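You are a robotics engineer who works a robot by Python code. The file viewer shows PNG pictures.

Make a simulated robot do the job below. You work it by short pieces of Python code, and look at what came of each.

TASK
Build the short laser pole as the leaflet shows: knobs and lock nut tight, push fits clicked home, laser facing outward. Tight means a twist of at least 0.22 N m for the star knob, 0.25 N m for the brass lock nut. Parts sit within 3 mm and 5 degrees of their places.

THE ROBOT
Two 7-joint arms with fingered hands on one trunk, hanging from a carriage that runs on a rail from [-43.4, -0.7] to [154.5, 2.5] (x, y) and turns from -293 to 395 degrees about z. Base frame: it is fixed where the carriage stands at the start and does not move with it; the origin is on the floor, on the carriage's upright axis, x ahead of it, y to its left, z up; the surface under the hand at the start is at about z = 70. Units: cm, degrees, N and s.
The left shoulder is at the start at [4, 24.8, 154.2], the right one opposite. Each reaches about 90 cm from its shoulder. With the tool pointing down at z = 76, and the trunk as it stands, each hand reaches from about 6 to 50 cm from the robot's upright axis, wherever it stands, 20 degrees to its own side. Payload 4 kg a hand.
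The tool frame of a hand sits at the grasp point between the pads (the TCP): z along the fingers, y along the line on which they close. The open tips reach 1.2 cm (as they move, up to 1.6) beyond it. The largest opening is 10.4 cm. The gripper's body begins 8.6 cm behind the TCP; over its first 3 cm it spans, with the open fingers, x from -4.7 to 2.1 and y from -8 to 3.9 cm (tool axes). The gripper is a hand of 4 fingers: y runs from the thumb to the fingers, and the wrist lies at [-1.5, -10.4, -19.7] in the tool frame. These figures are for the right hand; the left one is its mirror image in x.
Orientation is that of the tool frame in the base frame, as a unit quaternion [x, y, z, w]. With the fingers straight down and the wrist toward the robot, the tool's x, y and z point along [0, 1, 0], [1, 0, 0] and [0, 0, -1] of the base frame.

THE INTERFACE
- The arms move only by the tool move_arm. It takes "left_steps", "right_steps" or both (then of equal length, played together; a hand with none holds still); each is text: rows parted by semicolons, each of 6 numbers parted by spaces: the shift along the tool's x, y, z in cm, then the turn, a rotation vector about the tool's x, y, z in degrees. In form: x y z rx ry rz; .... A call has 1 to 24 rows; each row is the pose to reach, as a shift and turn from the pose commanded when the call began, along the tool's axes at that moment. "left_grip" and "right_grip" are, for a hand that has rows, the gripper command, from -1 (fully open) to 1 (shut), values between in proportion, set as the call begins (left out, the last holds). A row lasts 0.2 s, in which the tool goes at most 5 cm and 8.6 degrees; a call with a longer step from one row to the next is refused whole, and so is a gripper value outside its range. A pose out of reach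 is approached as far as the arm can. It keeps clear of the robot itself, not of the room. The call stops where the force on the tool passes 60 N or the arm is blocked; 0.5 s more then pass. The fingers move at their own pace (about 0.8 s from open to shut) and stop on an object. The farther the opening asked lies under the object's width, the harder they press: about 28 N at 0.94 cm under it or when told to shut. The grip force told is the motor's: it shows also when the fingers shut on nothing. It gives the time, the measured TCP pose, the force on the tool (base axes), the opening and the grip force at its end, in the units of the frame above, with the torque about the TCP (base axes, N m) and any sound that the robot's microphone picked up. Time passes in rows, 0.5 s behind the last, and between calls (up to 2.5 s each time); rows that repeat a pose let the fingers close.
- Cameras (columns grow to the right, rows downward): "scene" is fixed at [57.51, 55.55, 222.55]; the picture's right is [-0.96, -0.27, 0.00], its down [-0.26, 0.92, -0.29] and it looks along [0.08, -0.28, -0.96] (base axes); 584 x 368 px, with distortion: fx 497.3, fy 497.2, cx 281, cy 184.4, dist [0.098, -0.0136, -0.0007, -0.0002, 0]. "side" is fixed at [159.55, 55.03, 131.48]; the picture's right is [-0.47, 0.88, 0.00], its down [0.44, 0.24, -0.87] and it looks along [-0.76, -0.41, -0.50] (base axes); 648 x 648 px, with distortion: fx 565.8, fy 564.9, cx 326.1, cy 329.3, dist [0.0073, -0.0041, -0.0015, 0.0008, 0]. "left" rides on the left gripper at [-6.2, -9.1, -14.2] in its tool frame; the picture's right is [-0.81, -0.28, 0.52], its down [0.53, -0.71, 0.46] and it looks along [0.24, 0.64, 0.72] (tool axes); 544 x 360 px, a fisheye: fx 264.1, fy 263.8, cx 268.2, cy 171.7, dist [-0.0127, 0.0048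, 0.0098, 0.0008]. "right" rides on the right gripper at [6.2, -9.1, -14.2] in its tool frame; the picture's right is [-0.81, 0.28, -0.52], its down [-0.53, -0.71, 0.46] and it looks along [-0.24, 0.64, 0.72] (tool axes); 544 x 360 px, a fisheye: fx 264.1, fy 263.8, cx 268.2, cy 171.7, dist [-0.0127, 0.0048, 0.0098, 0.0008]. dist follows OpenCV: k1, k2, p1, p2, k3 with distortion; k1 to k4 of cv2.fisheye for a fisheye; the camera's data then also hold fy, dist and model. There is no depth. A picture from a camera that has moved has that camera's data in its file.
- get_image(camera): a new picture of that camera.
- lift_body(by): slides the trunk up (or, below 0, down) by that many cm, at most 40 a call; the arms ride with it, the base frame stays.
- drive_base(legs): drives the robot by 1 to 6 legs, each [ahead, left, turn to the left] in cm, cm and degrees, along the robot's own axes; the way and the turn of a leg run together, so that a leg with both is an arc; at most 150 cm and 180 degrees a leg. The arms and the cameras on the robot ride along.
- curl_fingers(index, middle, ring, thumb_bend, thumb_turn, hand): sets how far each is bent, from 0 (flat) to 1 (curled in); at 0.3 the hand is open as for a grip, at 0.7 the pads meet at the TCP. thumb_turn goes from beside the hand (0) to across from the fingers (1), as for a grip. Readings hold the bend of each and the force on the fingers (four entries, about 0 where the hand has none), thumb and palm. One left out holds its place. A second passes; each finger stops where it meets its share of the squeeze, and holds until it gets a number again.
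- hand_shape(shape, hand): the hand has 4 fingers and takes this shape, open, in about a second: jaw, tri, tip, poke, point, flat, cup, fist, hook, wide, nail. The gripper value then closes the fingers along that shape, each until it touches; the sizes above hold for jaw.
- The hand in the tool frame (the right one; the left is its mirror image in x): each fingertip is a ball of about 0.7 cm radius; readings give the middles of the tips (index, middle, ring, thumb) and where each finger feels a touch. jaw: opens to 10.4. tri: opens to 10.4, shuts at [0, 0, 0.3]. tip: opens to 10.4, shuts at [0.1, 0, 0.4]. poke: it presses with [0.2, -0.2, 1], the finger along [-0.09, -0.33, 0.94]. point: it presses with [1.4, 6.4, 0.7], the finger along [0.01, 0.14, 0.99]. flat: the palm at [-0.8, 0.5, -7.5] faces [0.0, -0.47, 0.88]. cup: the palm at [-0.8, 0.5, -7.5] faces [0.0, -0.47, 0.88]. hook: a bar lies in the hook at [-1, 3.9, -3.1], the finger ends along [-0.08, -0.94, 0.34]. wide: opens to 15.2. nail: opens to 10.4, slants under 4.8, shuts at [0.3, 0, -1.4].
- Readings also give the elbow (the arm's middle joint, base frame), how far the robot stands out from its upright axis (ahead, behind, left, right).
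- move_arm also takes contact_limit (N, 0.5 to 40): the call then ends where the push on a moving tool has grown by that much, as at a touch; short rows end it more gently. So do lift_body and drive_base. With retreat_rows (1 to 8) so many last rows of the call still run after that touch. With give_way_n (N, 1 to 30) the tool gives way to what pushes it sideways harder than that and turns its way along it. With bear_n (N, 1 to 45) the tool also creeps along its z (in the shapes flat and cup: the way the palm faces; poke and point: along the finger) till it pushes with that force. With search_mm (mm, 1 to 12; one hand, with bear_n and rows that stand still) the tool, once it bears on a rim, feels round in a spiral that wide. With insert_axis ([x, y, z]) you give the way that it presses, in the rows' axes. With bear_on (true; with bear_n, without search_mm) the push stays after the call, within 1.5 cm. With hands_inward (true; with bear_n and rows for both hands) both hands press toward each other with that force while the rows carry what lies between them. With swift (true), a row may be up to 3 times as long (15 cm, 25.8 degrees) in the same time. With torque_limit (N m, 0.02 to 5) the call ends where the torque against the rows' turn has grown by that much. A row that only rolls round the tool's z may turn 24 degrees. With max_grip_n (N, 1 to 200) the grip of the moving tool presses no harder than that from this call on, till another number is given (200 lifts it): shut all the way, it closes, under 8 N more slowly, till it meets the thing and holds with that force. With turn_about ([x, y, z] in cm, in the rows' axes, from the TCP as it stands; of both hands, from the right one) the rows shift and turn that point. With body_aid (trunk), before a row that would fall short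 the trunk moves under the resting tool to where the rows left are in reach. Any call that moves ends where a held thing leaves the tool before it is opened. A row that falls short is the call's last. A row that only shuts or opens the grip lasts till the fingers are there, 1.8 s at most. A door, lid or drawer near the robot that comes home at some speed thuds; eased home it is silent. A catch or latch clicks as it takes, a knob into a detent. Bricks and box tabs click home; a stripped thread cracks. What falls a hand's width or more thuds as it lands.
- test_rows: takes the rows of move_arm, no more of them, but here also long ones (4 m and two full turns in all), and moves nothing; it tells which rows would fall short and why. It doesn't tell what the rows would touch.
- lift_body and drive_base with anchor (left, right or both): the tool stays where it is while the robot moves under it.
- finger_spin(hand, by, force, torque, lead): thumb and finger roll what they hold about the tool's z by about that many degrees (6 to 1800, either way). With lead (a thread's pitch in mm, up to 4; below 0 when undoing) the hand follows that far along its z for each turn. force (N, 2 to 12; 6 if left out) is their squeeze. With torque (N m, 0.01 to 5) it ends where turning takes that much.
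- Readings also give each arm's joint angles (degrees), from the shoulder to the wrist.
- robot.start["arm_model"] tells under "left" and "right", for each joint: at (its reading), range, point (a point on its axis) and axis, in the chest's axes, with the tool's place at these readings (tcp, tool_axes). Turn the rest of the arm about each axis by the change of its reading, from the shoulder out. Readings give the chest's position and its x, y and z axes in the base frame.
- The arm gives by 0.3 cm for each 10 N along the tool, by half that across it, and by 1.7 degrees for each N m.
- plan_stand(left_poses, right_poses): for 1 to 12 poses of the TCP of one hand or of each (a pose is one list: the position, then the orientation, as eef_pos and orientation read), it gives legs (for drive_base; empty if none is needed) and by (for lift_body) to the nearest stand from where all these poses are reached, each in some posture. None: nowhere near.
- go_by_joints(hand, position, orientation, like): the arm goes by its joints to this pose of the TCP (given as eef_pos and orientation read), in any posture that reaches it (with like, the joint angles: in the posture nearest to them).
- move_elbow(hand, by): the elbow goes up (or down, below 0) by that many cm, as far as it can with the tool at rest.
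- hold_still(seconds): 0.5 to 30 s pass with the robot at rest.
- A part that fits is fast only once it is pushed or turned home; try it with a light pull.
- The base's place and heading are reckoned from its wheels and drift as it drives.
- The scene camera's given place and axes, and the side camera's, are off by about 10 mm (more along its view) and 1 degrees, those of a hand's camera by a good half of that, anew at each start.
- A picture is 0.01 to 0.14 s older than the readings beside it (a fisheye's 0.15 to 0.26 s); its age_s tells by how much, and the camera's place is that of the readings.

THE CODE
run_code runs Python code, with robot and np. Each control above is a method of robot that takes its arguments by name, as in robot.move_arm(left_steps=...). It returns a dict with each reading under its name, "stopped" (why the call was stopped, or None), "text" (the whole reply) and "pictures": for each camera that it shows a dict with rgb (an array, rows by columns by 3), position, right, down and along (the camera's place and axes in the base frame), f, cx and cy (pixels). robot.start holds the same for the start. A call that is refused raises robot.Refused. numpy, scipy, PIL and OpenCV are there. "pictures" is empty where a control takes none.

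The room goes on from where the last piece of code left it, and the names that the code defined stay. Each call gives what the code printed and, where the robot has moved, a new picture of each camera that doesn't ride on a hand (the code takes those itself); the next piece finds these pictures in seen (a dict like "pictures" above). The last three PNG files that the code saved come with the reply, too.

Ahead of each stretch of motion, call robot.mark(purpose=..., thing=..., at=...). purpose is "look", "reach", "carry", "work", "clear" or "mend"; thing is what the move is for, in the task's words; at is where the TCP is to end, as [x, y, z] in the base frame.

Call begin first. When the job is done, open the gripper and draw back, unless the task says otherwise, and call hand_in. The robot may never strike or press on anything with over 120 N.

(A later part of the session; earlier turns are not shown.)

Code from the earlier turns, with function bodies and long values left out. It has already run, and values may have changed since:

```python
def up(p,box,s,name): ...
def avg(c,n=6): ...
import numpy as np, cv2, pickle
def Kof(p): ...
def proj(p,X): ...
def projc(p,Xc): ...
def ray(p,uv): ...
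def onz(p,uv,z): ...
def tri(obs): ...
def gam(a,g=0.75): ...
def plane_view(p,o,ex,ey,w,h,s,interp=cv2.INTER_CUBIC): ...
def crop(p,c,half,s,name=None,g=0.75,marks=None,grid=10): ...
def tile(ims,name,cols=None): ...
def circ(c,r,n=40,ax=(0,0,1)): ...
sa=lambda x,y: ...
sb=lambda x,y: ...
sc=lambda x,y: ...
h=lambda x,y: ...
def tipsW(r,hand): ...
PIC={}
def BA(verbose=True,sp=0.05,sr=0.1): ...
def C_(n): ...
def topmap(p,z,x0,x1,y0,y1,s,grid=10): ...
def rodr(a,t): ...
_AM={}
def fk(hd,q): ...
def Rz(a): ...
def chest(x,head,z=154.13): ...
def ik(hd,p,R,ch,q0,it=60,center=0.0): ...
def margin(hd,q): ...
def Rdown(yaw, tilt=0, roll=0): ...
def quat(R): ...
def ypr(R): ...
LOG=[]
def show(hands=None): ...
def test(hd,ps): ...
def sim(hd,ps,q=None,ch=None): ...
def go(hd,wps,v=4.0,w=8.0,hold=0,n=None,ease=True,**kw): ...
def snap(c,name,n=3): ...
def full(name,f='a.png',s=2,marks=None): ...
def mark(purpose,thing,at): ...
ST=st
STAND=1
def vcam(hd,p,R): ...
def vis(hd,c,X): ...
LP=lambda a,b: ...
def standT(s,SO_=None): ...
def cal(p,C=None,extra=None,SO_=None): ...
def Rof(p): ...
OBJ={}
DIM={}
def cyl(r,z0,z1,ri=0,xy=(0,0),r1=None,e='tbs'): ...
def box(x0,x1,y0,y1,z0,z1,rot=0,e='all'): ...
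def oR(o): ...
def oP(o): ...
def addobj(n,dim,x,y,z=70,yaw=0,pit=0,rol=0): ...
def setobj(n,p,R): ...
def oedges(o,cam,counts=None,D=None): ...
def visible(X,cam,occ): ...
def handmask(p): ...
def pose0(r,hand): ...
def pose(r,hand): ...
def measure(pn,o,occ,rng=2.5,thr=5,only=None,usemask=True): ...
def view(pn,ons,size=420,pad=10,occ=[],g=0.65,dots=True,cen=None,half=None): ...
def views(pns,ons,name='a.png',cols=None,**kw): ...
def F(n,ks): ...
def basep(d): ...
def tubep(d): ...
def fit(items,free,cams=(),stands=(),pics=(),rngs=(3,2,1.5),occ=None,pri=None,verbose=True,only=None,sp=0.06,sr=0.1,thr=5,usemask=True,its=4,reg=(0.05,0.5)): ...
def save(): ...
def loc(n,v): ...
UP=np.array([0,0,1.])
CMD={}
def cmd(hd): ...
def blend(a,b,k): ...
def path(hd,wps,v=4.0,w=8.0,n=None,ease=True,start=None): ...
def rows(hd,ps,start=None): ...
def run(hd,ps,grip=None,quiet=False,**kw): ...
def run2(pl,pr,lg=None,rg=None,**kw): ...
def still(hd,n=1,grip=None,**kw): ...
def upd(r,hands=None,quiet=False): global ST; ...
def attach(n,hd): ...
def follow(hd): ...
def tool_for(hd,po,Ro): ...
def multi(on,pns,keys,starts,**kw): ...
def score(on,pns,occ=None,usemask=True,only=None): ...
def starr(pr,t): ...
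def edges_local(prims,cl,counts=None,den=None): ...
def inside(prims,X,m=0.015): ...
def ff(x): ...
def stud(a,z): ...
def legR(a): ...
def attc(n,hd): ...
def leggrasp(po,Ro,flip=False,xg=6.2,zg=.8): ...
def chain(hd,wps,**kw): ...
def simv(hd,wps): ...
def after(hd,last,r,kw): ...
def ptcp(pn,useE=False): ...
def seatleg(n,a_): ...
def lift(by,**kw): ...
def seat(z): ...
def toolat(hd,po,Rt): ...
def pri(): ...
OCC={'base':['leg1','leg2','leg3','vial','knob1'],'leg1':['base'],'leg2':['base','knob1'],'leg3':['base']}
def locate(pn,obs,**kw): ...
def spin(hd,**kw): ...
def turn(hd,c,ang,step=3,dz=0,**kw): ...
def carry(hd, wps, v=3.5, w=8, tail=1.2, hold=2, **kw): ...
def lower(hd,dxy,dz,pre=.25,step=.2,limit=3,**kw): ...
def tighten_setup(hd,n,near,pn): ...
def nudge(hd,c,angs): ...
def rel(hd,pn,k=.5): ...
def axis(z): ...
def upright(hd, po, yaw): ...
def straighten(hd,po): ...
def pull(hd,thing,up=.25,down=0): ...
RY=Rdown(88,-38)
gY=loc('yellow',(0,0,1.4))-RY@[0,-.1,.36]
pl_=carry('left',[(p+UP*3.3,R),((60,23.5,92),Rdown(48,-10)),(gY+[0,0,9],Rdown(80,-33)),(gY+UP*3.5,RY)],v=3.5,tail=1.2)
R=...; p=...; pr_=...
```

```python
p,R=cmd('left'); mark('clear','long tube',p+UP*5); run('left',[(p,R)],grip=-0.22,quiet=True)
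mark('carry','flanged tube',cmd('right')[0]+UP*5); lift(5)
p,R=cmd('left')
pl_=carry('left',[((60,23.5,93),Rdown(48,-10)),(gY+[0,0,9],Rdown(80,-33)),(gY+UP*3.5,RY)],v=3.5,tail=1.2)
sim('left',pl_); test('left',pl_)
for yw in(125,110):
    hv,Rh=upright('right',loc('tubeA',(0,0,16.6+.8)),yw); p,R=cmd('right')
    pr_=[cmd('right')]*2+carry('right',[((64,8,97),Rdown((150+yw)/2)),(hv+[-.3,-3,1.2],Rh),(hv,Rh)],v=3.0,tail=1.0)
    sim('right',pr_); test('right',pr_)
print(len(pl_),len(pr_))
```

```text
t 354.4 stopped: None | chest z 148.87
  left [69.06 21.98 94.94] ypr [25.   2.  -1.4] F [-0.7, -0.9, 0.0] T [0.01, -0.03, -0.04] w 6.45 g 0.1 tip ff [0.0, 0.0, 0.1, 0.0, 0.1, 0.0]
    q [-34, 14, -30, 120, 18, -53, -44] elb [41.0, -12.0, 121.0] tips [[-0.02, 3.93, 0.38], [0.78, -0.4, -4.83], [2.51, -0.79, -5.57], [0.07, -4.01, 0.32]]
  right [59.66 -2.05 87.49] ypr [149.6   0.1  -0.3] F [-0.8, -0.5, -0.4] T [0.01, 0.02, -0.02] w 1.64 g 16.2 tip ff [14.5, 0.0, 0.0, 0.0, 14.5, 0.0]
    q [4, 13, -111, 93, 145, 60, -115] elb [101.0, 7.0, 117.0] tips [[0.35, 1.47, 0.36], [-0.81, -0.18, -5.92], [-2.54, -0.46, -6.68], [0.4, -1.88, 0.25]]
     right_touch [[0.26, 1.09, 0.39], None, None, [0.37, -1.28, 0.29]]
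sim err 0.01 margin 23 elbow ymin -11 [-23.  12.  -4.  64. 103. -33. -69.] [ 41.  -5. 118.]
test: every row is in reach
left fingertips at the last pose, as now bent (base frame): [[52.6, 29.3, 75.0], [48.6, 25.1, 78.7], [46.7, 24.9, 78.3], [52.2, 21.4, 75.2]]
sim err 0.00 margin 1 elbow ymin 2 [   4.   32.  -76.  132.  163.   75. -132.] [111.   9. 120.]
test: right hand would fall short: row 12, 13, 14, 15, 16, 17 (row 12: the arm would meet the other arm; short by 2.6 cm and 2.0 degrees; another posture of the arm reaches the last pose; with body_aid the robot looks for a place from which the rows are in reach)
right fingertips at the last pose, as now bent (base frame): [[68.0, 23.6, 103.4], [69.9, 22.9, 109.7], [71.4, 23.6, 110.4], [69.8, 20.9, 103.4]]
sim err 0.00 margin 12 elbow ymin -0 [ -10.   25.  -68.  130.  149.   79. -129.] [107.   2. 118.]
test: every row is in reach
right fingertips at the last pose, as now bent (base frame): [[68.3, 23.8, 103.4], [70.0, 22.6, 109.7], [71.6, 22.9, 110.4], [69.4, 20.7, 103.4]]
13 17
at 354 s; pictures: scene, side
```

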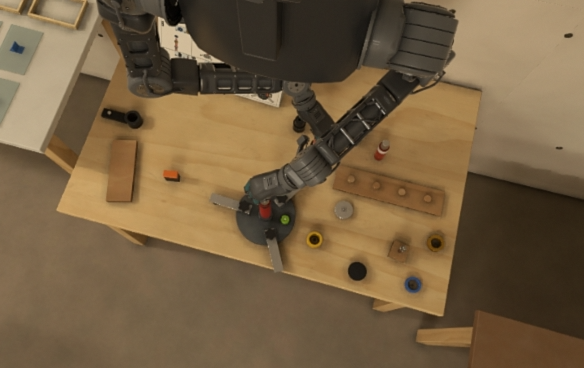

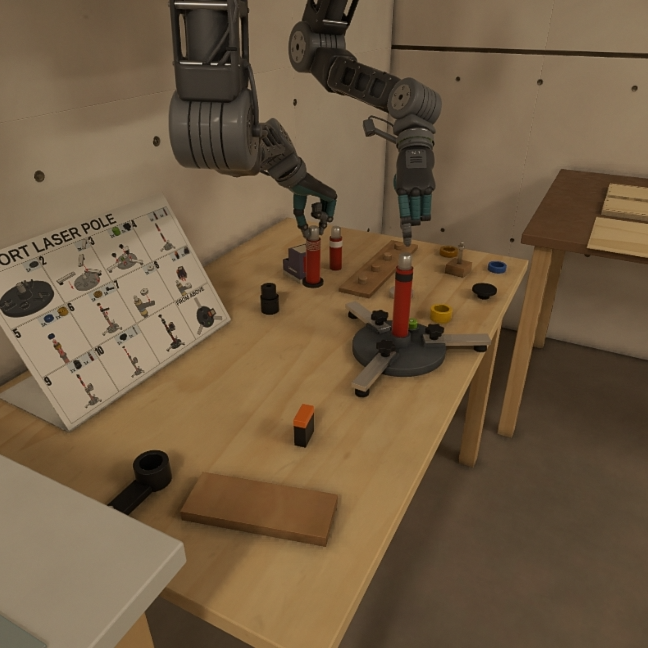

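```python
mark('carry','flanged tube',hv); run2(pl_,pr_); follow('right')
snap('right','R43'); snap('left','L43'); snap('side','D43'); snap('scene','S43')
for k_ in('base','leg1','leg2','leg3','knob1','knob2','knob3','vial','tubeA'): OCC[k_]=list(set(OCC.get(k_,[])+['tubeB']))
locate('R43',['base','leg1','leg3','knob2','knob3','tubeA'])
fit([('tubeA',['R43','D43','L43'])],F('tubeA','x y pit rol'),occ=OCC,rngs=(2,1.5))
multi('tubeB',['R43','D43'],'x y z pit rol',[{},dict(x=.3),dict(x=-.3),dict(y=.3),dict(y=-.3)],rngs=(3,2))
print('tube - spigot',oP(OBJ['tubeB'])-loc('tubeA',(0,0,16.6)),'axis',oR(OBJ['tubeB'])[:,2].round(3))
tile([view('R43',['tubeB','tubeA'],size=480,occ=['tubeA','tubeB']),view('D43',['tubeB','tubeA'],size=480,occ=['tubeA','tubeB']),view('L43',['yellow'],size=480,half=70)],'a.png')
```

```text
t 358.0 stopped: None | chest z 148.91
  >> left joints allow a turn about the tool's z of: [60.0, -10.0] | right joints allow a turn about the tool's z of: [80.0, -10.0]
  left [52.19 25.46 75.4 ] ypr [ 88.1 -37.7   0.2] F [-0.2, 0.0, -0.2] T [-0.01, -0.01, 0.0] w 6.45 g 0.0 tip ff [0.0, 0.0, 0.0, 0.0, 0.1, 0.0]
    q [-23, 11, -3, 65, 102, -34, -68] elb [41.0, -6.0, 118.0] tips [[-0.02, 3.93, 0.38], [0.78, -0.4, -4.83], [2.51, -0.79, -5.57], [0.07, -4.01, 0.32]]
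  right [ 69.24  22.5  103.58] ypr [109.8  -0.6  -0.6] F [0.0, 0.2, -0.6] T [0.05, 0.0, 0.01] w 1.64 g 15.9 tip ff [14.5, 0.1, 0.0, 0.0, 14.4, 0.1]
    q [9, 29, -84, 129, 158, 87, -114] elb [109.0, 12.0, 120.0] tips [[0.35, 1.47, 0.36], [-0.81, -0.18, -5.92], [-2.54, -0.46, -6.68], [0.4, -1.88, 0.25]]
     right_touch [[0.32, 1.16, 0.39], None, None, [0.4, -1.32, 0.28]]

R43 [-0.03  0.04  0.04  0.1   0.07  0.14] base/R43 381 0.42 | leg1/R43 156 0.38 | leg3/R43 149 0.19 | knob2/R43 72 0.45 | knob3/R43 71 0.32 | tubeA/R43 120 0.37
tubeA: x=69.13(0.03) y=22.27(0.02) pit=-0.85(0.22) rol=0.37(0.11)
tubeA/R43 121 0.52 | tubeA/D43 149 0.28 | tubeA/L43 179 0.24
tubeB: x=68.77(0.01) y=22.31(0.02) z=91.24(0.02) pit=0.15(0.10) rol=-1.18(0.12)
tubeB/R43 231 0.34 | tubeB/D43 195 0.33
tube - spigot [-0.12  0.14  0.6 ] axis [0.01 0.01 1.  ]
at 358 s; pictures: scene, side, a.png
```

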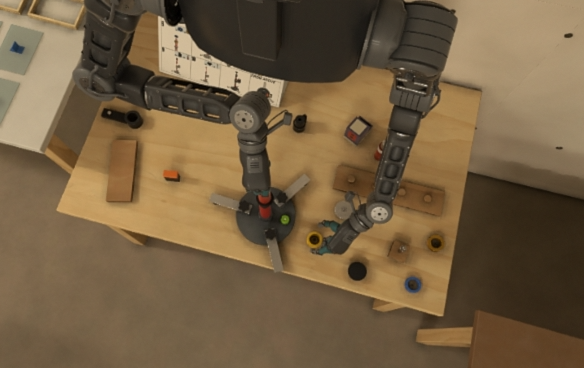

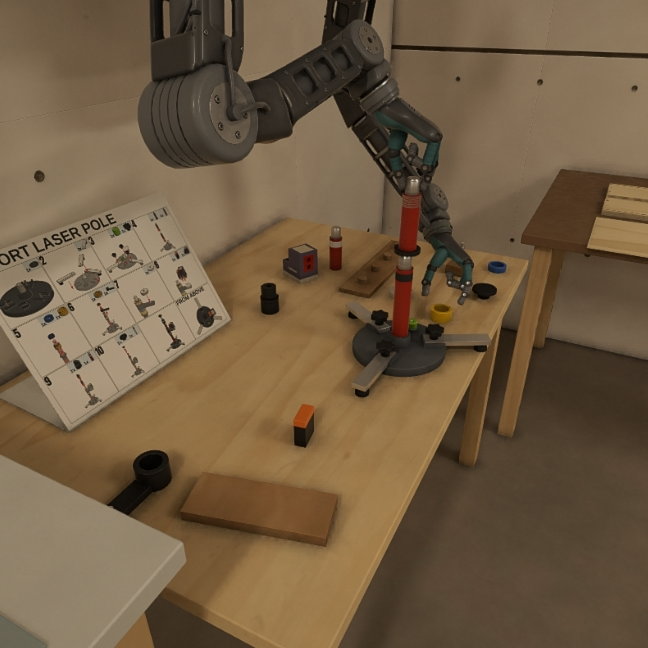

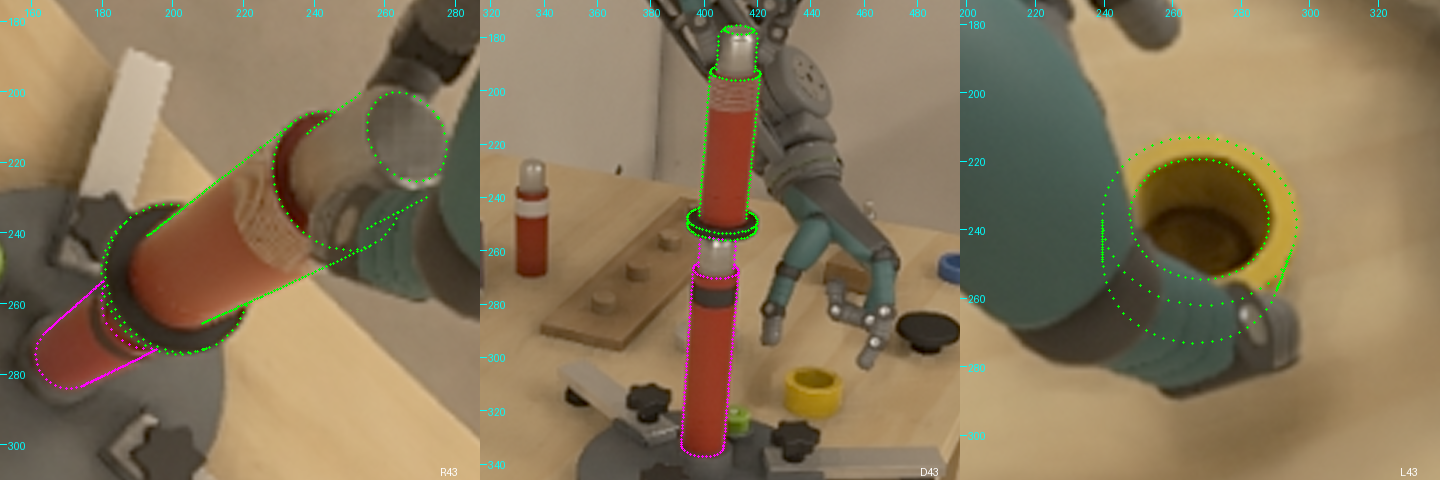

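```python
setobj('tubeA',axis(3.88),np.eye(3)); attc('tubeB','right')
zA=3.88+DIM['tubeA']['h']; print(zA,DIM['tubeA'],DIM['tubeB'])
o=np.array([-.03,0,0])
a=straighten('right',axis(3.88+16.6+.35)+o); b=straighten('right',axis(zA-.3)+o)
ps=path('right',[a],n=2,ease=False)+[a]+path('right',[b],n=10,ease=False,start=a)
run('right',ps,contact_limit=6); follow('right')
snap('right','R44'); snap('side','D44')
locate('R44',['base','leg1','leg3','knob2','knob3','tubeA'])
multi('tubeB',['R44','D44'],'x y z pit rol',[{},dict(z=.2),dict(z=-.2)],rngs=(3,2))
print('tube - seat',oP(OBJ['tubeB'])-axis(zA),'axis',oR(OBJ['tubeB'])[:,2].round(3))
tile([view('R44',['tubeB','tubeA'],size=480,occ=['tubeA','tubeB']),view('D44',['tubeB','tubeA'],size=480,occ=['tubeA','tubeB'],half=50,cen=axis(22))],'a.png')
```

```text
17.885918048955457 {'r': 1.5466395566770759, 'h': 14.005918048955456, 'sr': 1.2082766786727612, 'sz': 16.61583489367565} {'r': 1.5805757056385048, 'h': 10.651024971423205, 'sr': 1.2175203234209404, 'sz': 13.378228700472736, 'fr': 2.344854678513779, 'fh': 0.5}
t 359.8 stopped: stopped in row 7 (right hand): the force on the tool changed by as much as was asked; the commanded pose now lies on the row's line, as far along as the tool got | chest z 148.85
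  >> right joints allow a turn about the tool's z of: [80.0, -20.0] | stopped in row 7 (right hand): the force on the tool changed by as much as was asked; the commanded pose now lies on the row's line, as far along as the tool got
  right [ 69.15  22.29 103.32] ypr [109.9  -1.3  -1.3] F [-0.6, 0.1, 0.5] T [-0.04, -0.01, 0.02] w 1.66 g 15.6 tip ff [15.0, 0.0, 0.1, 0.0, 14.8, 0.0]
    q [10, 28, -85, 128, 156, 87, -113] elb [109.0, 12.0, 119.0] tips [[0.35, 1.47, 0.36], [-0.81, -0.18, -5.92], [-2.54, -0.46, -6.68], [0.25, -1.84, 0.37]]
     right_touch [[0.3, 1.1, 0.39], None, None, [0.38, -1.29, 0.36]]
    off target [-0.08  0.09  3.13]

R44 [ 0.04  0.04  0.01  0.07 -0.06  0.14] base/R44 380 0.38 | leg1/R44 160 0.41 | leg3/R44 158 0.19 | knob2/R44 69 0.45 | knob3/R44 71 0.24 | tubeA/R44 124 0.49
tubeB: x=68.68(0.01) y=22.19(0.02) z=90.86(0.02) pit=0.36(0.10) rol=-0.21(0.13)
tubeB/R44 231 0.36 | tubeB/D44 192 0.23
tube - seat [-0.31 -0.01  2.81] axis [ 0.01 -0.    1.  ]
at 360 s; pictures: scene, side, a.png
```

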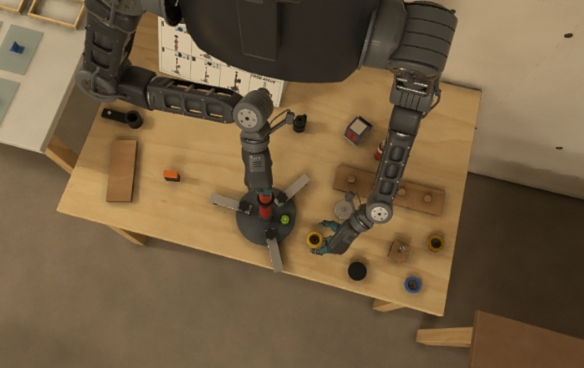

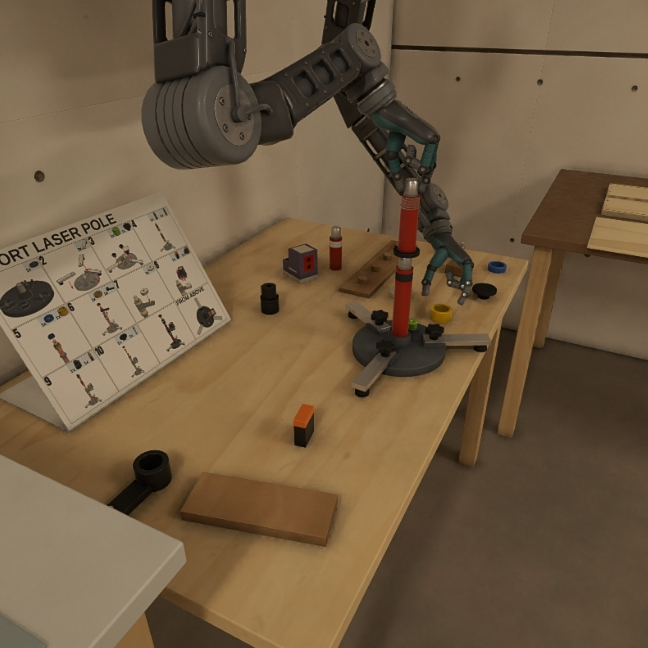

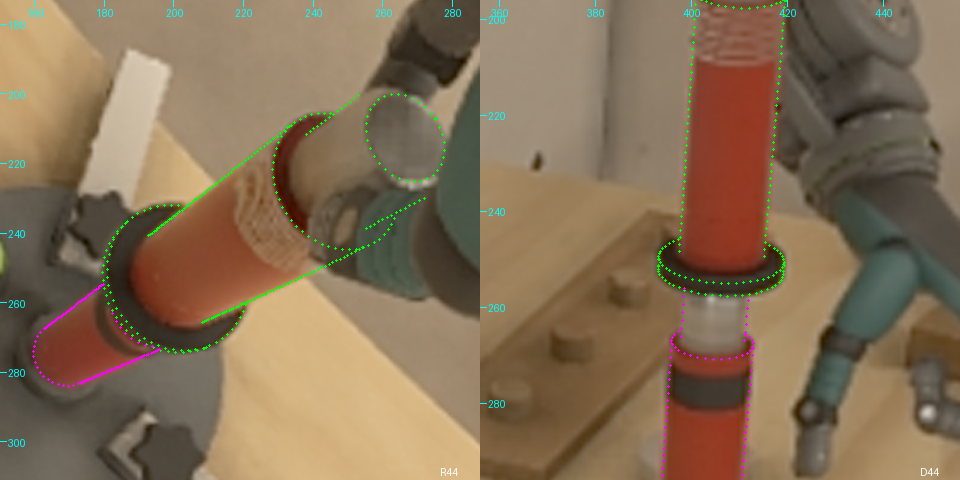

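```python
snap('scene','S44'); snap('left','L44')
tb=dict(OBJ['tubeB'])
locate('L44',['base','leg2','leg3','yellow','knob1','vial'])
fit([('tubeA',['L44','D44','R44'])],F('tubeA','x y'),occ=OCC,rngs=(2,1.2))
fit([('tubeA',['D41','D44','L41','L44'])],F('tubeA','x y pit rol')+F('@tubeA','h sz'),occ=OCC,rngs=(2,1.2)); print('top',loc('tubeA',(0,0,16.6)))
setobj('tubeA',axis(3.88),np.eye(3)); DIM['tubeA'].update(h=14.0,sz=16.65)
fit([('tubeB',['R44','D44'])],F('tubeB','x y z'),only={'tubeB':[3]},rngs=(2,1.2)); OBJ['tubeB'].update(tb)
tile([view('R44',['tubeB','tubeA'],size=560,occ=['tubeA','tubeB'],half=40,cen=axis(17)),view('S44',['tubeB','tubeA'],size=560,occ=['tubeA','tubeB'],half=25,cen=axis(18)),view('L44',['tubeB','tubeA'],size=560,occ=['tubeA','tubeB'],half=110,cen=axis(15))],'a.png')
```

```text
L44 [ 0.01  0.02 -0.05 -0.21 -0.    0.13] base/L44 503 0.34 | leg2/L44 193 0.38 | leg3/L44 108 0.18 | yellow/L44 95 0.36 | knob1/L44 87 0.52 | vial/L44 80 0.66
tubeA: x=68.93(0.02) y=22.21(0.01)
tubeA/L44 176 0.26 | tubeA/D44 146 0.35 | tubeA/R44 116 0.38
tubeA: x=69.00(0.03) y=22.22(0.02) pit=-0.13(0.15) rol=0.12(0.10)
@tubeA: h=13.94(0.02) sz=16.61(2.00)
tubeA/D41 139 0.25 | tubeA/D44 146 0.29 | tubeA/L41 158 0.45 | tubeA/L44 177 0.28
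top [68.96 22.19 90.64]
tubeB: x=68.68(0.02) y=22.18(0.02) z=90.87(0.03)
tubeB/R44 75 0.35 | tubeB/D44 71 0.17
at 360 s; pictures: a.png
```

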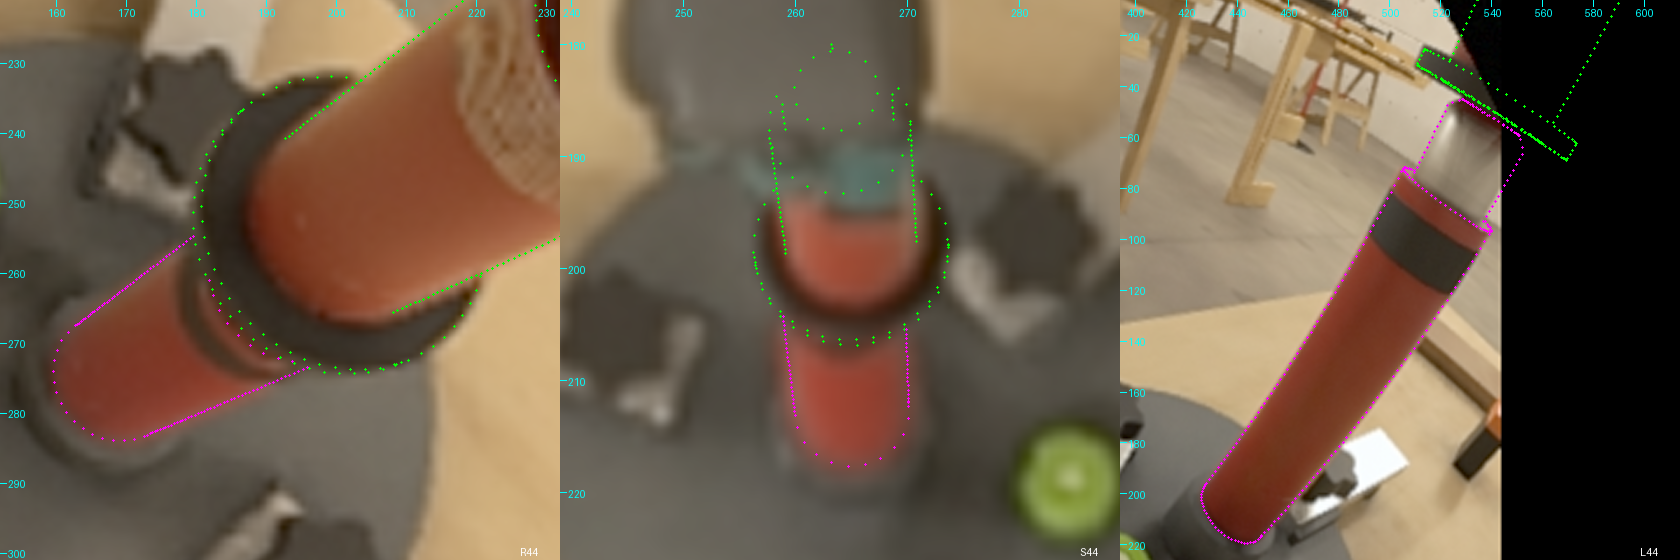

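```python
p,R=cmd('right'); d=np.array([.26,.0,0])
ps=[(p+d*.6+UP*.2,R),(p+d+UP*.25,R),(p+d+UP*.15,R)]+[(p+d-UP*z,R) for z in np.r_[np.arange(.05,1,.2),np.arange(1.1,3.2,.3)]]
r=run('right',ps,contact_limit=6); dd=pose(r,'right')[0]-p; print(dd)
snap('right','R45'); snap('side','D45'); snap('left','L45'); PIC['L45']['E']=PIC['L44']['E'].copy()
setobj('tubeB',oP(OBJ['tubeB'])+dd,np.eye(3))
locate('R45',['base','leg1','leg3','knob2','knob3','tubeA'])
multi('tubeB',['R45','D45','L45'],'x y z pit rol',[{},dict(z=.2),dict(z=-.2)],rngs=(3,2))
print('tube - seat',oP(OBJ['tubeB'])-axis(zA),'axis',oR(OBJ['tubeB'])[:,2].round(3))
tile([view('L45',['tubeB','tubeA'],size=480,occ=['tubeA','tubeB'],half=50,cen=axis(17)),view('D45',['tubeB','tubeA'],size=480,occ=['tubeA','tubeB'],half=50,cen=axis(22))],'a.png')
```

```text
t 363.7 stopped: stopped in row 16 (right hand): the force on the tool changed by as much as was asked; the commanded pose now lies on the row's line, as far along as the tool got | chest z 148.85
  >> right joints allow a turn about the tool's z of: [80.0, -20.0] | heard: snap | stopped in row 16 (right hand): the force on the tool changed by as much as was asked; the commanded pose now lies on the row's line, as far along as the tool got
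  right [ 69.33  22.25 100.64] ypr [109.9  -1.4  -1.3] F [-1.0, 1.1, -0.6] T [0.0, -0.02, 0.01] w 1.61 g 16.3 tip ff [15.8, 0.1, 0.1, 0.1, 14.3, 0.1]
    q [9, 29, -86, 124, 155, 83, -111] elb [110.0, 11.0, 120.0] tips [[0.35, 1.47, 0.36], [-0.81, -0.18, -5.92], [-2.54, -0.46, -6.68], [0.25, -1.69, 0.3]]
     right_touch [[0.31, 1.11, 0.43], None, None, [0.28, -1.21, 0.24]]
    off target [-0.08 -0.04  0.52]
[ 0.18 -0.04 -2.68]

R45 [ 0.03  0.01  0.02  0.04 -0.02  0.1 ] base/R45 404 0.37 | leg1/R45 167 0.37 | leg3/R45 168 0.19 | knob2/R45 69 0.46 | knob3/R45 71 0.36 | tubeA/R45 93 0.49
tubeB: x=69.03(0.01) y=22.21(0.02) z=88.21(0.02) pit=0.07(0.10) rol=0.18(0.11)
tubeB/R45 237 0.33 | tubeB/D45 188 0.36 | tubeB/L45 37 0.77
tube - seat [0.05 0.   0.17] axis [ 0. -0.  1.]
at 364 s; pictures: scene, side, a.png
```

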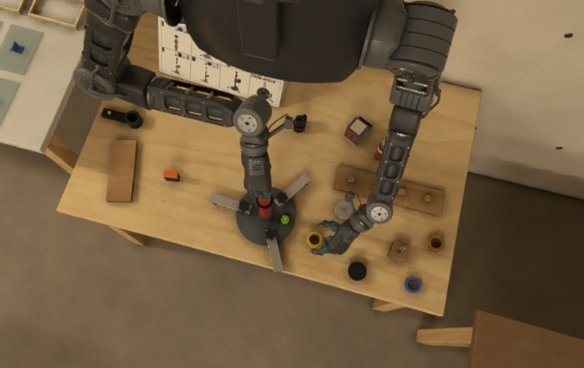

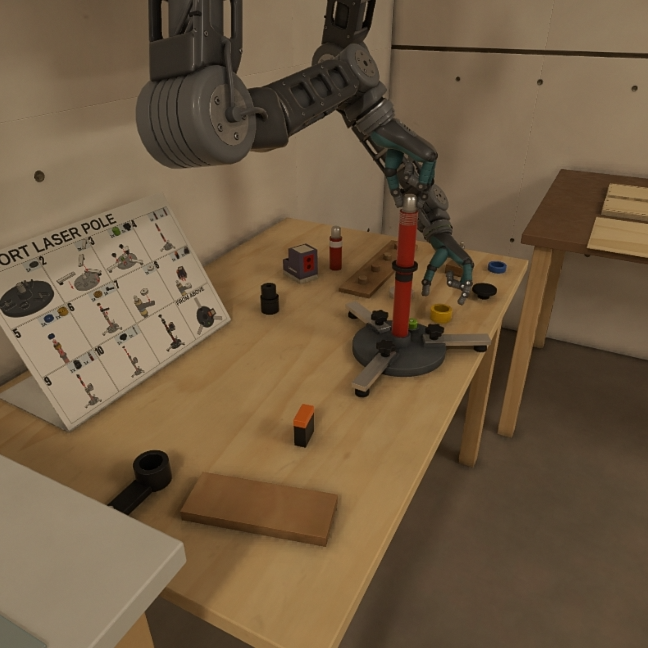

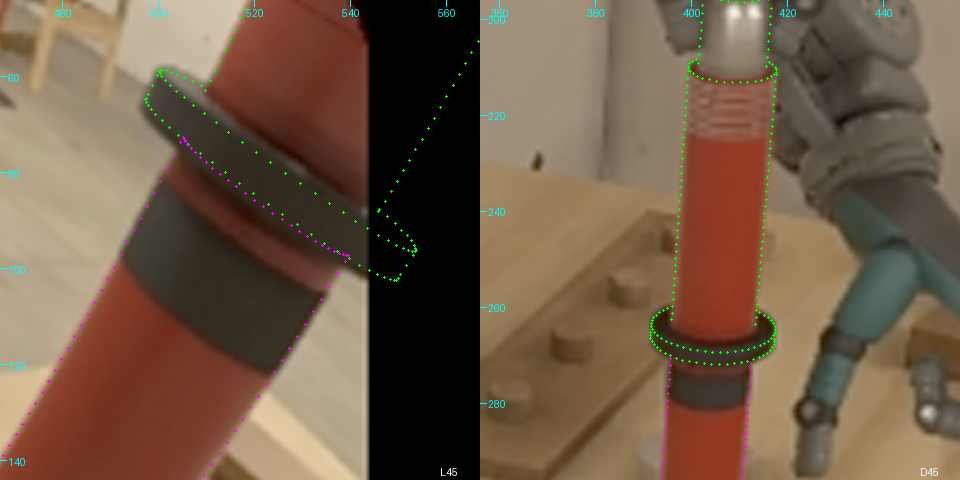

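```python
pull('right','flanged tube',.25)
setobj('tubeB',axis(18.0),np.eye(3)); save()
tile([crop(PIC['S0'],(70,90),(70,90),4),crop(PIC['D0'],(110,550),(110,90),4)],'a.png')
for uv in[(43,152),(45,150),(47,146)]: print(tri([(C_('D0'),(182.5,543)),(C_('S0'),uv)]))
```

```text
t 364.5 stopped: None | chest z 148.85
  >> right joints allow a turn about the tool's z of: [80.0, -20.0]
  right [ 69.4   22.28 100.65] ypr [109.8  -1.5  -1.3] F [0.3, 2.3, -7.5] T [0.02, -0.04, 0.01] w 1.56 g 16.1 tip ff [14.9, 0.0, 0.0, 0.0, 13.4, 0.1]
    q [9, 29, -86, 125, 155, 84, -111] elb [109.0, 11.0, 119.0] tips [[0.26, 1.52, 0.48], [-0.81, -0.18, -5.92], [-2.54, -0.46, -6.68], [0.25, -1.69, 0.3]]
     right_mean force [-0.09, 1.77, -6.67]
     right_touch [[0.29, 1.11, 0.47], None, None, [0.33, -1.19, 0.34]]
    off target [ 0.07  0.03 -0.24]
(array([133.75,  24.96,  84.93]), [3.1, 1.1])
(array([133.55,  24.41,  84.53]), [0.4, 0.1])
(array([133.41,  23.57,  84.19]), [5.2, 1.8])
at 365 s; pictures: scene, side, a.png
```

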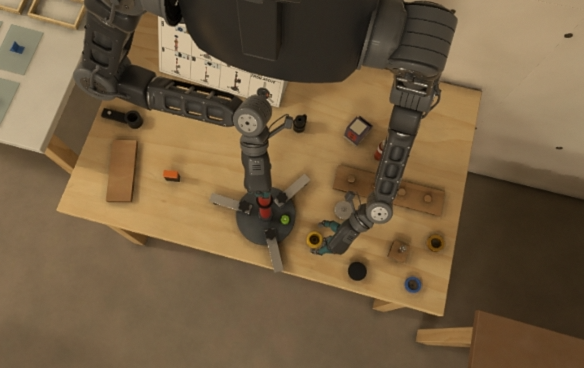

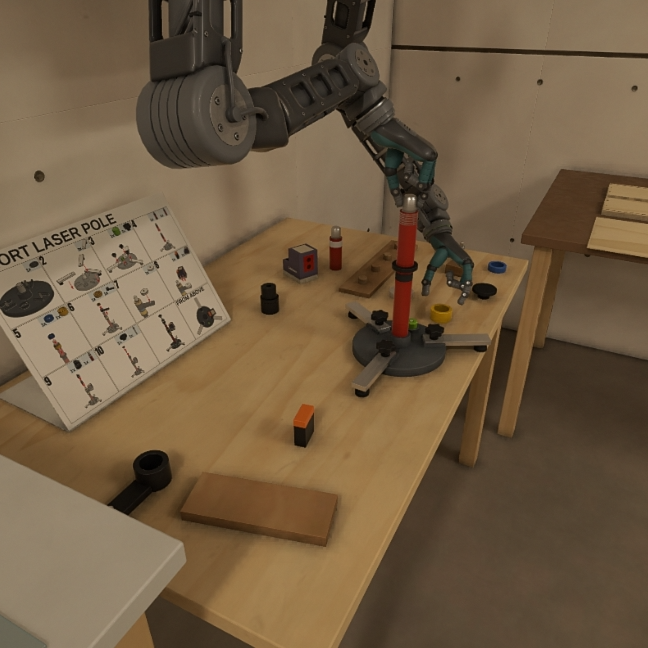

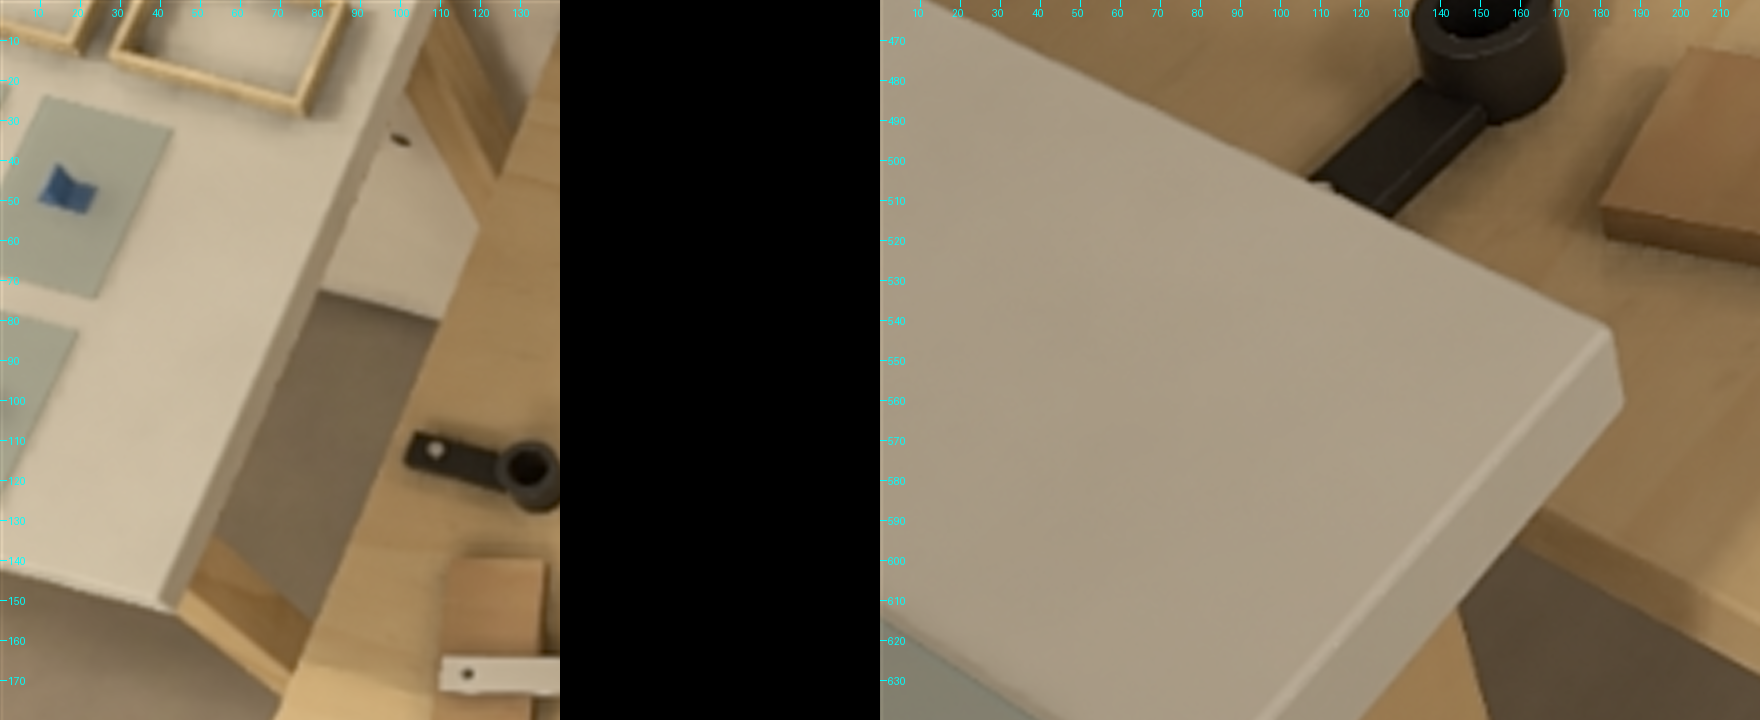

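```python
print(tri([(C_('D0'),(182.5,542)),(C_('S0'),(39.5,149))]))
fit([('yellow',['L44'])],F('yellow','x y'),rngs=(2,1.2))
rel('left','L44'); gY=loc('yellow',(0,0,1.35))-RY@[0,-.1,.36]
RK=Rdown(196,36); gK=loc('brk',(0,0,2.6))-RK@[.05,-.1,.36]
p,R=cmd('right')
pr_=carry('right',[(p+UP*3,R),((80,21,103),Rdown(125,5)),((103,12,94),Rdown(170,24)),(gK+UP*13,RK)],v=4.3,tail=1.2,hold=1)
sim('right',pr_); test('right',pr_)
pl_=path('left',[(gY+UP*2,RY),(gY,RY)],n=6); sim('left',pl_); test('left',pl_); print(len(pr_))
```

```text
(array([134.24,  25.02,  85.88]), [1.4, 0.5])
yellow: x=52.55(0.02) y=25.41(0.02)
yellow/L44 91 0.22
sim err 217.31 margin 1 elbow ymin 9 [ -65.  114.    2.   95.  152.  -41. -129.] [125.  21. 152.]
test: right hand would fall short: row 4, 5, 7, 8, 9, 10, 11, 12, 13 (row 4: joint 5 at its end (1 is at the shoulder); short by 2.8 cm and 4.0 degrees; another posture of the arm reaches the last pose; with body_aid the robot looks for a place from which the rows are in reach)
right fingertips at the last pose, as now bent (base frame): [[117.3, 3.3, 85.8], [117.6, 8.4, 90.2], [117.3, 10.1, 89.9], [120.3, 4.3, 85.9]]
sim err 0.00 margin 27 elbow ymin -5 [-16.   4.   8.  50.  98. -41. -80.] [ 44.  -1. 117.]
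test: every row is in reach
left fingertips at the last pose, as now bent (base frame): [[52.8, 29.4, 71.5], [48.8, 25.2, 75.1], [46.9, 25.0, 74.7], [52.4, 21.5, 71.6]]
17
at 365 s; pictures: scene, side
```

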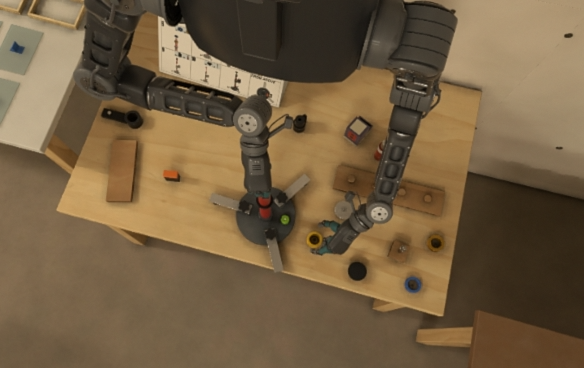

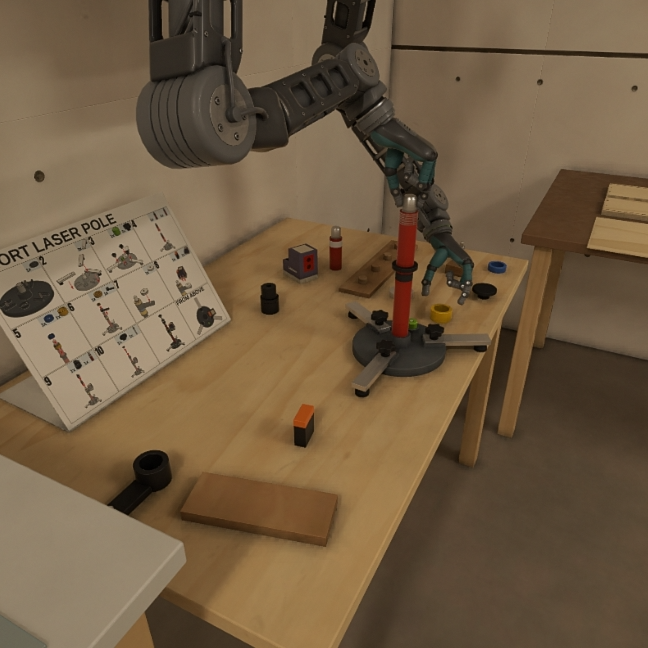

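```python
def chnow(): return (np.array(ST['chest position']),np.array(ST['chest axes']).T)
def postures(hd,p,R,ch=None,n=40,seed=0):
    ch=ch or chnow(); rs=np.random.RandomState(seed); rg=_AM[hd][5]; out=[]
    for i in range(n):
        q0=rg[:,0]+(rg[:,1]-rg[:,0])*(.15+.7*rs.rand(7)); q0[:4]=[rs.uniform(-30,50),rs.uniform(0,60),rs.uniform(-90,20),rs.uniform(50,120)]
        q,e,P=ik(hd,p,R,ch,q0,it=70,center=.3)
        if e<.05 and not any(np.abs(q-o[0]).max()<25 for o in out): out.append((q,margin(hd,q),P[3]))
    return sorted(out,key=lambda o:-o[1])
def trace(hd,qa,qb,ch=None,n=9):
    cp,cR=ch or chnow()
    for u in np.linspace(0,1,n):
        t,Rt,P,A=fk(hd,qa+(qb-qa)*u); print(round(u,2),'tcp',(cR@t+cp).round(0),'z',(cR@Rt[:,2]).round(1),'wrist',(cR@P[5]+cp).round(0),'elb',(cR@P[3]+cp).round(0))
T=postures('right',gK+UP*13,RK)
for t_ in T: print(t_[0].round(0),round(t_[1]),t_[2].round(0))
ps=path('right',[(p+UP*3,R),((79,20,103.5),R)]); qa=sim('right',ps); test('right',ps)
trace('right',qa,T[0][0])
T2=postures('right',axis(24.5),Rdown(105,36)); 
for t_ in T2: print('place',t_[0].round(0),round(t_[1]),t_[2].round(0))
```

```text
[  2.  69. -73.  76. -67.  62.  68.] 53 [126.   9. 135.]
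[ -15.   66.  -48.   76.  103.  -69. -110.] 46 [125.   5. 133.]
sim err 0.00 margin 4 elbow ymin 5 [  -7.   48.  -74.  140.  150.   75. -115.] [118.   5. 125.]
test: every row is in reach
right fingertips at the last pose, as now bent (base frame): [[78.3, 21.4, 103.0], [79.9, 20.0, 109.4], [81.4, 20.3, 110.1], [79.4, 18.4, 103.1]]
0.0 tcp [ 79.  20. 104.] z [ 0.  0. -1.] wrist [ 84.  10. 123.] elb [118.   5. 125.]
0.12 tcp [ 83.  29. 104.] z [ 0.   0.4 -0.9] wrist [ 86.  11. 118.] elb [120.   5. 126.]
0.25 tcp [ 85.  34. 108.] z [-0.1  0.8 -0.6] wrist [ 89.  12. 113.] elb [121.   6. 127.]
0.38 tcp [ 83.  33. 111.] z [-0.4  0.9 -0.4] wrist [ 93.  13. 108.] elb [122.   6. 128.]
0.5 tcp [ 82.  29. 111.] z [-0.7  0.7 -0.2] wrist [ 98.  15. 105.] elb [122.   7. 129.]
0.62 tcp [ 83.  21. 106.] z [-0.9  0.3 -0.3] wrist [104.  16. 102.] elb [123.   7. 131.]
0.75 tcp [89. 13. 97.] z [-0.8 -0.1 -0.6] wrist [111.  17. 101.] elb [124.   8. 132.]
0.88 tcp [102.   7.  90.] z [-0.4 -0.4 -0.8] wrist [118.  18. 100.] elb [125.   8. 133.]
1.0 tcp [118.   4.  86.] z [ 0.2 -0.6 -0.8] wrist [125.  19. 101.] elb [126.   9. 135.]
place [-19.  35. -53. 114. -11. -26.  69.] 30 [113.  -1. 122.]
place [ 16.  43. -92. 114. 148.  37. -64.] 16 [116.  14. 124.]
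place [ -49.  -14.  -11.  114. -145.   43.  151.] 9 [ 89. -16. 126.]
at 365 s; pictures: scene, side
```

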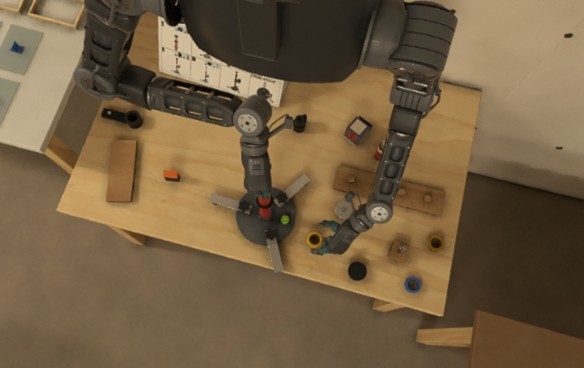

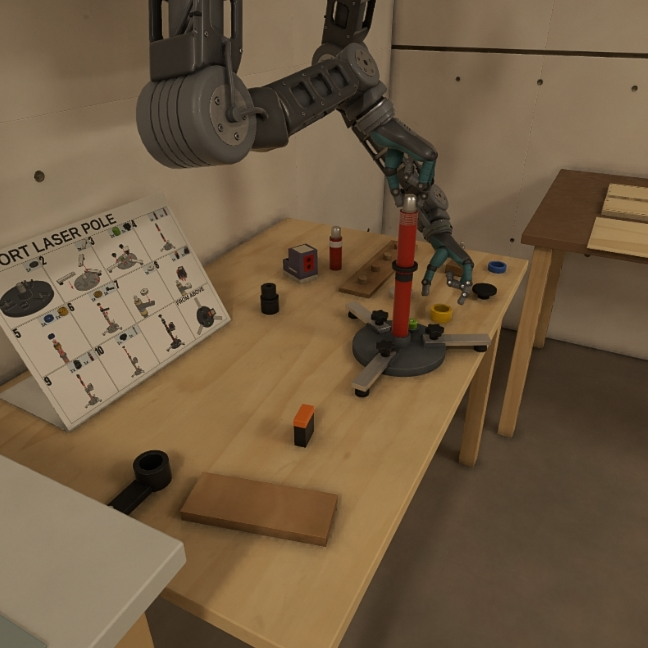

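```python
trace('right',qa,T[1][0])
q=T[1][0]; 
ch140=(chnow()[0]*[1,1,0]+[0,0,140],chnow()[1])
q2,e,P=ik('right',gK,RK,ch140,q,center=.1); print(q2.round(0),e,P[[3,5]].round(0))
s=(gK+UP*9,RK); ps=path('right',[((100,12,98),Rdown(160,36)),(axis(34.5),Rdown(105,36)),(axis(24.5),Rdown(105,36))],start=s); sim('right',ps,q2)
```

```text
0.0 tcp [ 79.  20. 104.] z [ 0.  0. -1.] wrist [ 84.  10. 123.] elb [118.   5. 125.]
0.12 tcp [ 79.  23. 100.] z [-0.   0.2 -1. ] wrist [ 86.  12. 118.] elb [119.   5. 126.]
0.25 tcp [79. 24. 96.] z [-0.1  0.2 -1. ] wrist [ 89.  13. 113.] elb [120.   4. 127.]
0.38 tcp [81. 24. 93.] z [-0.2  0.2 -1. ] wrist [ 93.  15. 109.] elb [121.   5. 128.]
0.5 tcp [85. 22. 89.] z [-0.2  0.2 -1. ] wrist [ 99.  16. 105.] elb [122.   5. 129.]
0.62 tcp [91. 18. 85.] z [-0.2  0.  -1. ] wrist [105.  17. 103.] elb [123.   5. 130.]
0.75 tcp [99. 14. 83.] z [-0.1 -0.1 -1. ] wrist [111.  18. 101.] elb [124.   5. 131.]
0.88 tcp [108.   9.  83.] z [ 0.  -0.4 -0.9] wrist [118.  19. 100.] elb [124.   5. 132.]
1.0 tcp [118.   4.  86.] z [ 0.2 -0.6 -0.8] wrist [125.  19. 101.] elb [125.   5. 133.]
[ -12.   56.  -46.   64.   97.  -72. -114.] 0.005057720215327825 [[122.   5. 120.]
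 [125.  19.  88.]]
sim err 0.01 margin 11 elbow ymin -4 [-23.  32. -48. 114.  -5. -26.  60.] [112.  -3. 122.]
at 365 s; pictures: none, as the robot has not moved
```

```python
p,R=cmd('right')
pr_=path('right',[(p+UP*3,R),((82,19.5,103.5),Rz(-4)@R)],v=3.5); test('right',pr_)
mark('clear','flanged tube',pr_[-1][0]); run('right',[(p,R)],grip=-0.28,quiet=True)
run2(pl_,pr_)
def gbj(hd,p,R,like=None):
    A,b=standT(STAND); kw={} if like is None else dict(like=[float(round(x,1)) for x in like])
    r=upd(robot.go_by_joints(hand=hd,position=[float(x) for x in A.T@(np.array(p)-b)],orientation=quat(A.T@R),**kw),hd); m=pose(r,hd)
    CMD[hd]=blend((np.array(p,float),R),m,.3) if np.linalg.norm(m[0]-p)<1 else m; return r
mark('reach','bracket',gK+UP*13); gbj('right',gK+UP*13,RK,T[1][0])
mark('reach','yellow ring',gY); still('left',1,grip=1,max_grip_n=12)
snap('left','L46'); snap('side','D46'); snap('right','R46')
locate('L46',['base','leg2','leg3','knob1','vial','tubeA'])
fit([('yellow',['L46','D46'])],F('yellow','x y z pit rol'),rngs=(3,2,1.2))
tile([view('L46','yellow',size=480,pad=25),view('D46','yellow',size=480,pad=15),view('R46','brk',size=480,pad=15)],'a.png')
```

```text
test: every row is in reach
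right fingertips at the last pose, as now bent (base frame): [[81.4, 20.9, 103.0], [82.9, 19.4, 109.4], [84.4, 19.7, 110.1], [82.3, 17.8, 103.1]]
t 368.6 stopped: None | chest z 148.86
  >> left joints allow a turn about the tool's z of: [30.0, -20.0] | right joints allow a turn about the tool's z of: [100.0, -30.0]
  left [52.27 25.44 71.94] ypr [ 88.1 -37.7   0.2] F [-0.6, 0.7, 0.3] T [-0.02, 0.0, 0.02] w 6.45 g 0.1 tip ff [0.0, 0.1, 0.0, 0.0, 0.0, 0.0]
    q [-16, 8, 0, 51, 105, -38, -80] elb [43.0, -2.0, 117.0] tips [[-0.02, 3.93, 0.38], [0.78, -0.4, -4.83], [2.51, -0.79, -5.57], [0.07, -4.01, 0.32]]
  right [ 82.21  19.4  103.46] ypr [106.2  -1.6  -1.3] F [0.0, 0.1, 0.1] T [0.02, -0.01, -0.02] w 6.77 g 0.0 tip ff [0.1, 0.0, 0.1, 0.0, 0.0, 0.1]
    q [4, 55, -86, 142, 149, 78, -102] elb [121.0, 8.0, 128.0] tips [[0.01, 3.98, 0.42], [-0.91, -0.33, -4.73], [-2.53, -0.71, -5.52], [-0.02, -4.06, 0.31]]
t 372.6 stopped: None | chest z 148.9
  right [118.53   4.05  85.93] ypr [196.   35.8  -0. ] F [-0.2, 0.6, 0.3] T [-0.01, 0.03, -0.01] w 6.77 g 0.1 tip ff [0.0, 0.0, 0.1, 0.0, 0.0, 0.1]
    q [-16, 66, -47, 76, 102, -69, -110] elb [125.0, 5.0, 134.0] tips [[0.01, 3.98, 0.42], [-0.91, -0.33, -4.73], [-2.53, -0.71, -5.52], [-0.02, -4.06, 0.31]]
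t 374.6 stopped: None | chest z 148.9
  >> left joints allow a turn about the tool's z of: [30.0, -20.0]
  left [52.32 25.54 71.89] ypr [ 88.1 -37.7   0.2] F [-0.3, -0.5, 0.1] T [-0.04, 0.01, 0.03] w 3.91 g 12.2 tip ff [10.6, 0.1, 0.0, 0.1, 10.6, 0.0]
    q [-16, 7, 1, 50, 105, -38, -80] elb [43.0, -2.0, 117.0] tips [[-0.07, 2.51, 0.42], [0.78, -0.4, -5.38], [2.56, -0.73, -6.28], [0.01, -2.98, 0.31]]
     left_mean force [-0.08, 0.02, -0.07]
     left_touch [[0.0, 2.12, 0.43], None, None, [0.1, -2.42, 0.28]]
    off target [0.01 0.05 0.04]

L46 [-0.04  0.04 -0.09 -0.04  0.01  0.21] base/L46 534 0.28 | leg2/L46 209 0.33 | leg3/L46 113 0.20 | knob1/L46 91 0.45 | vial/L46 82 0.62 | tubeA/L46 124 0.18
yellow: x=52.53(0.03) y=25.18(0.04) z=70.14(0.03) pit=0.56(0.76) rol=1.20(0.74)
yellow/L46 107 0.21 | yellow/D46 75 0.28
at 375 s; pictures: scene, side, a.png
```

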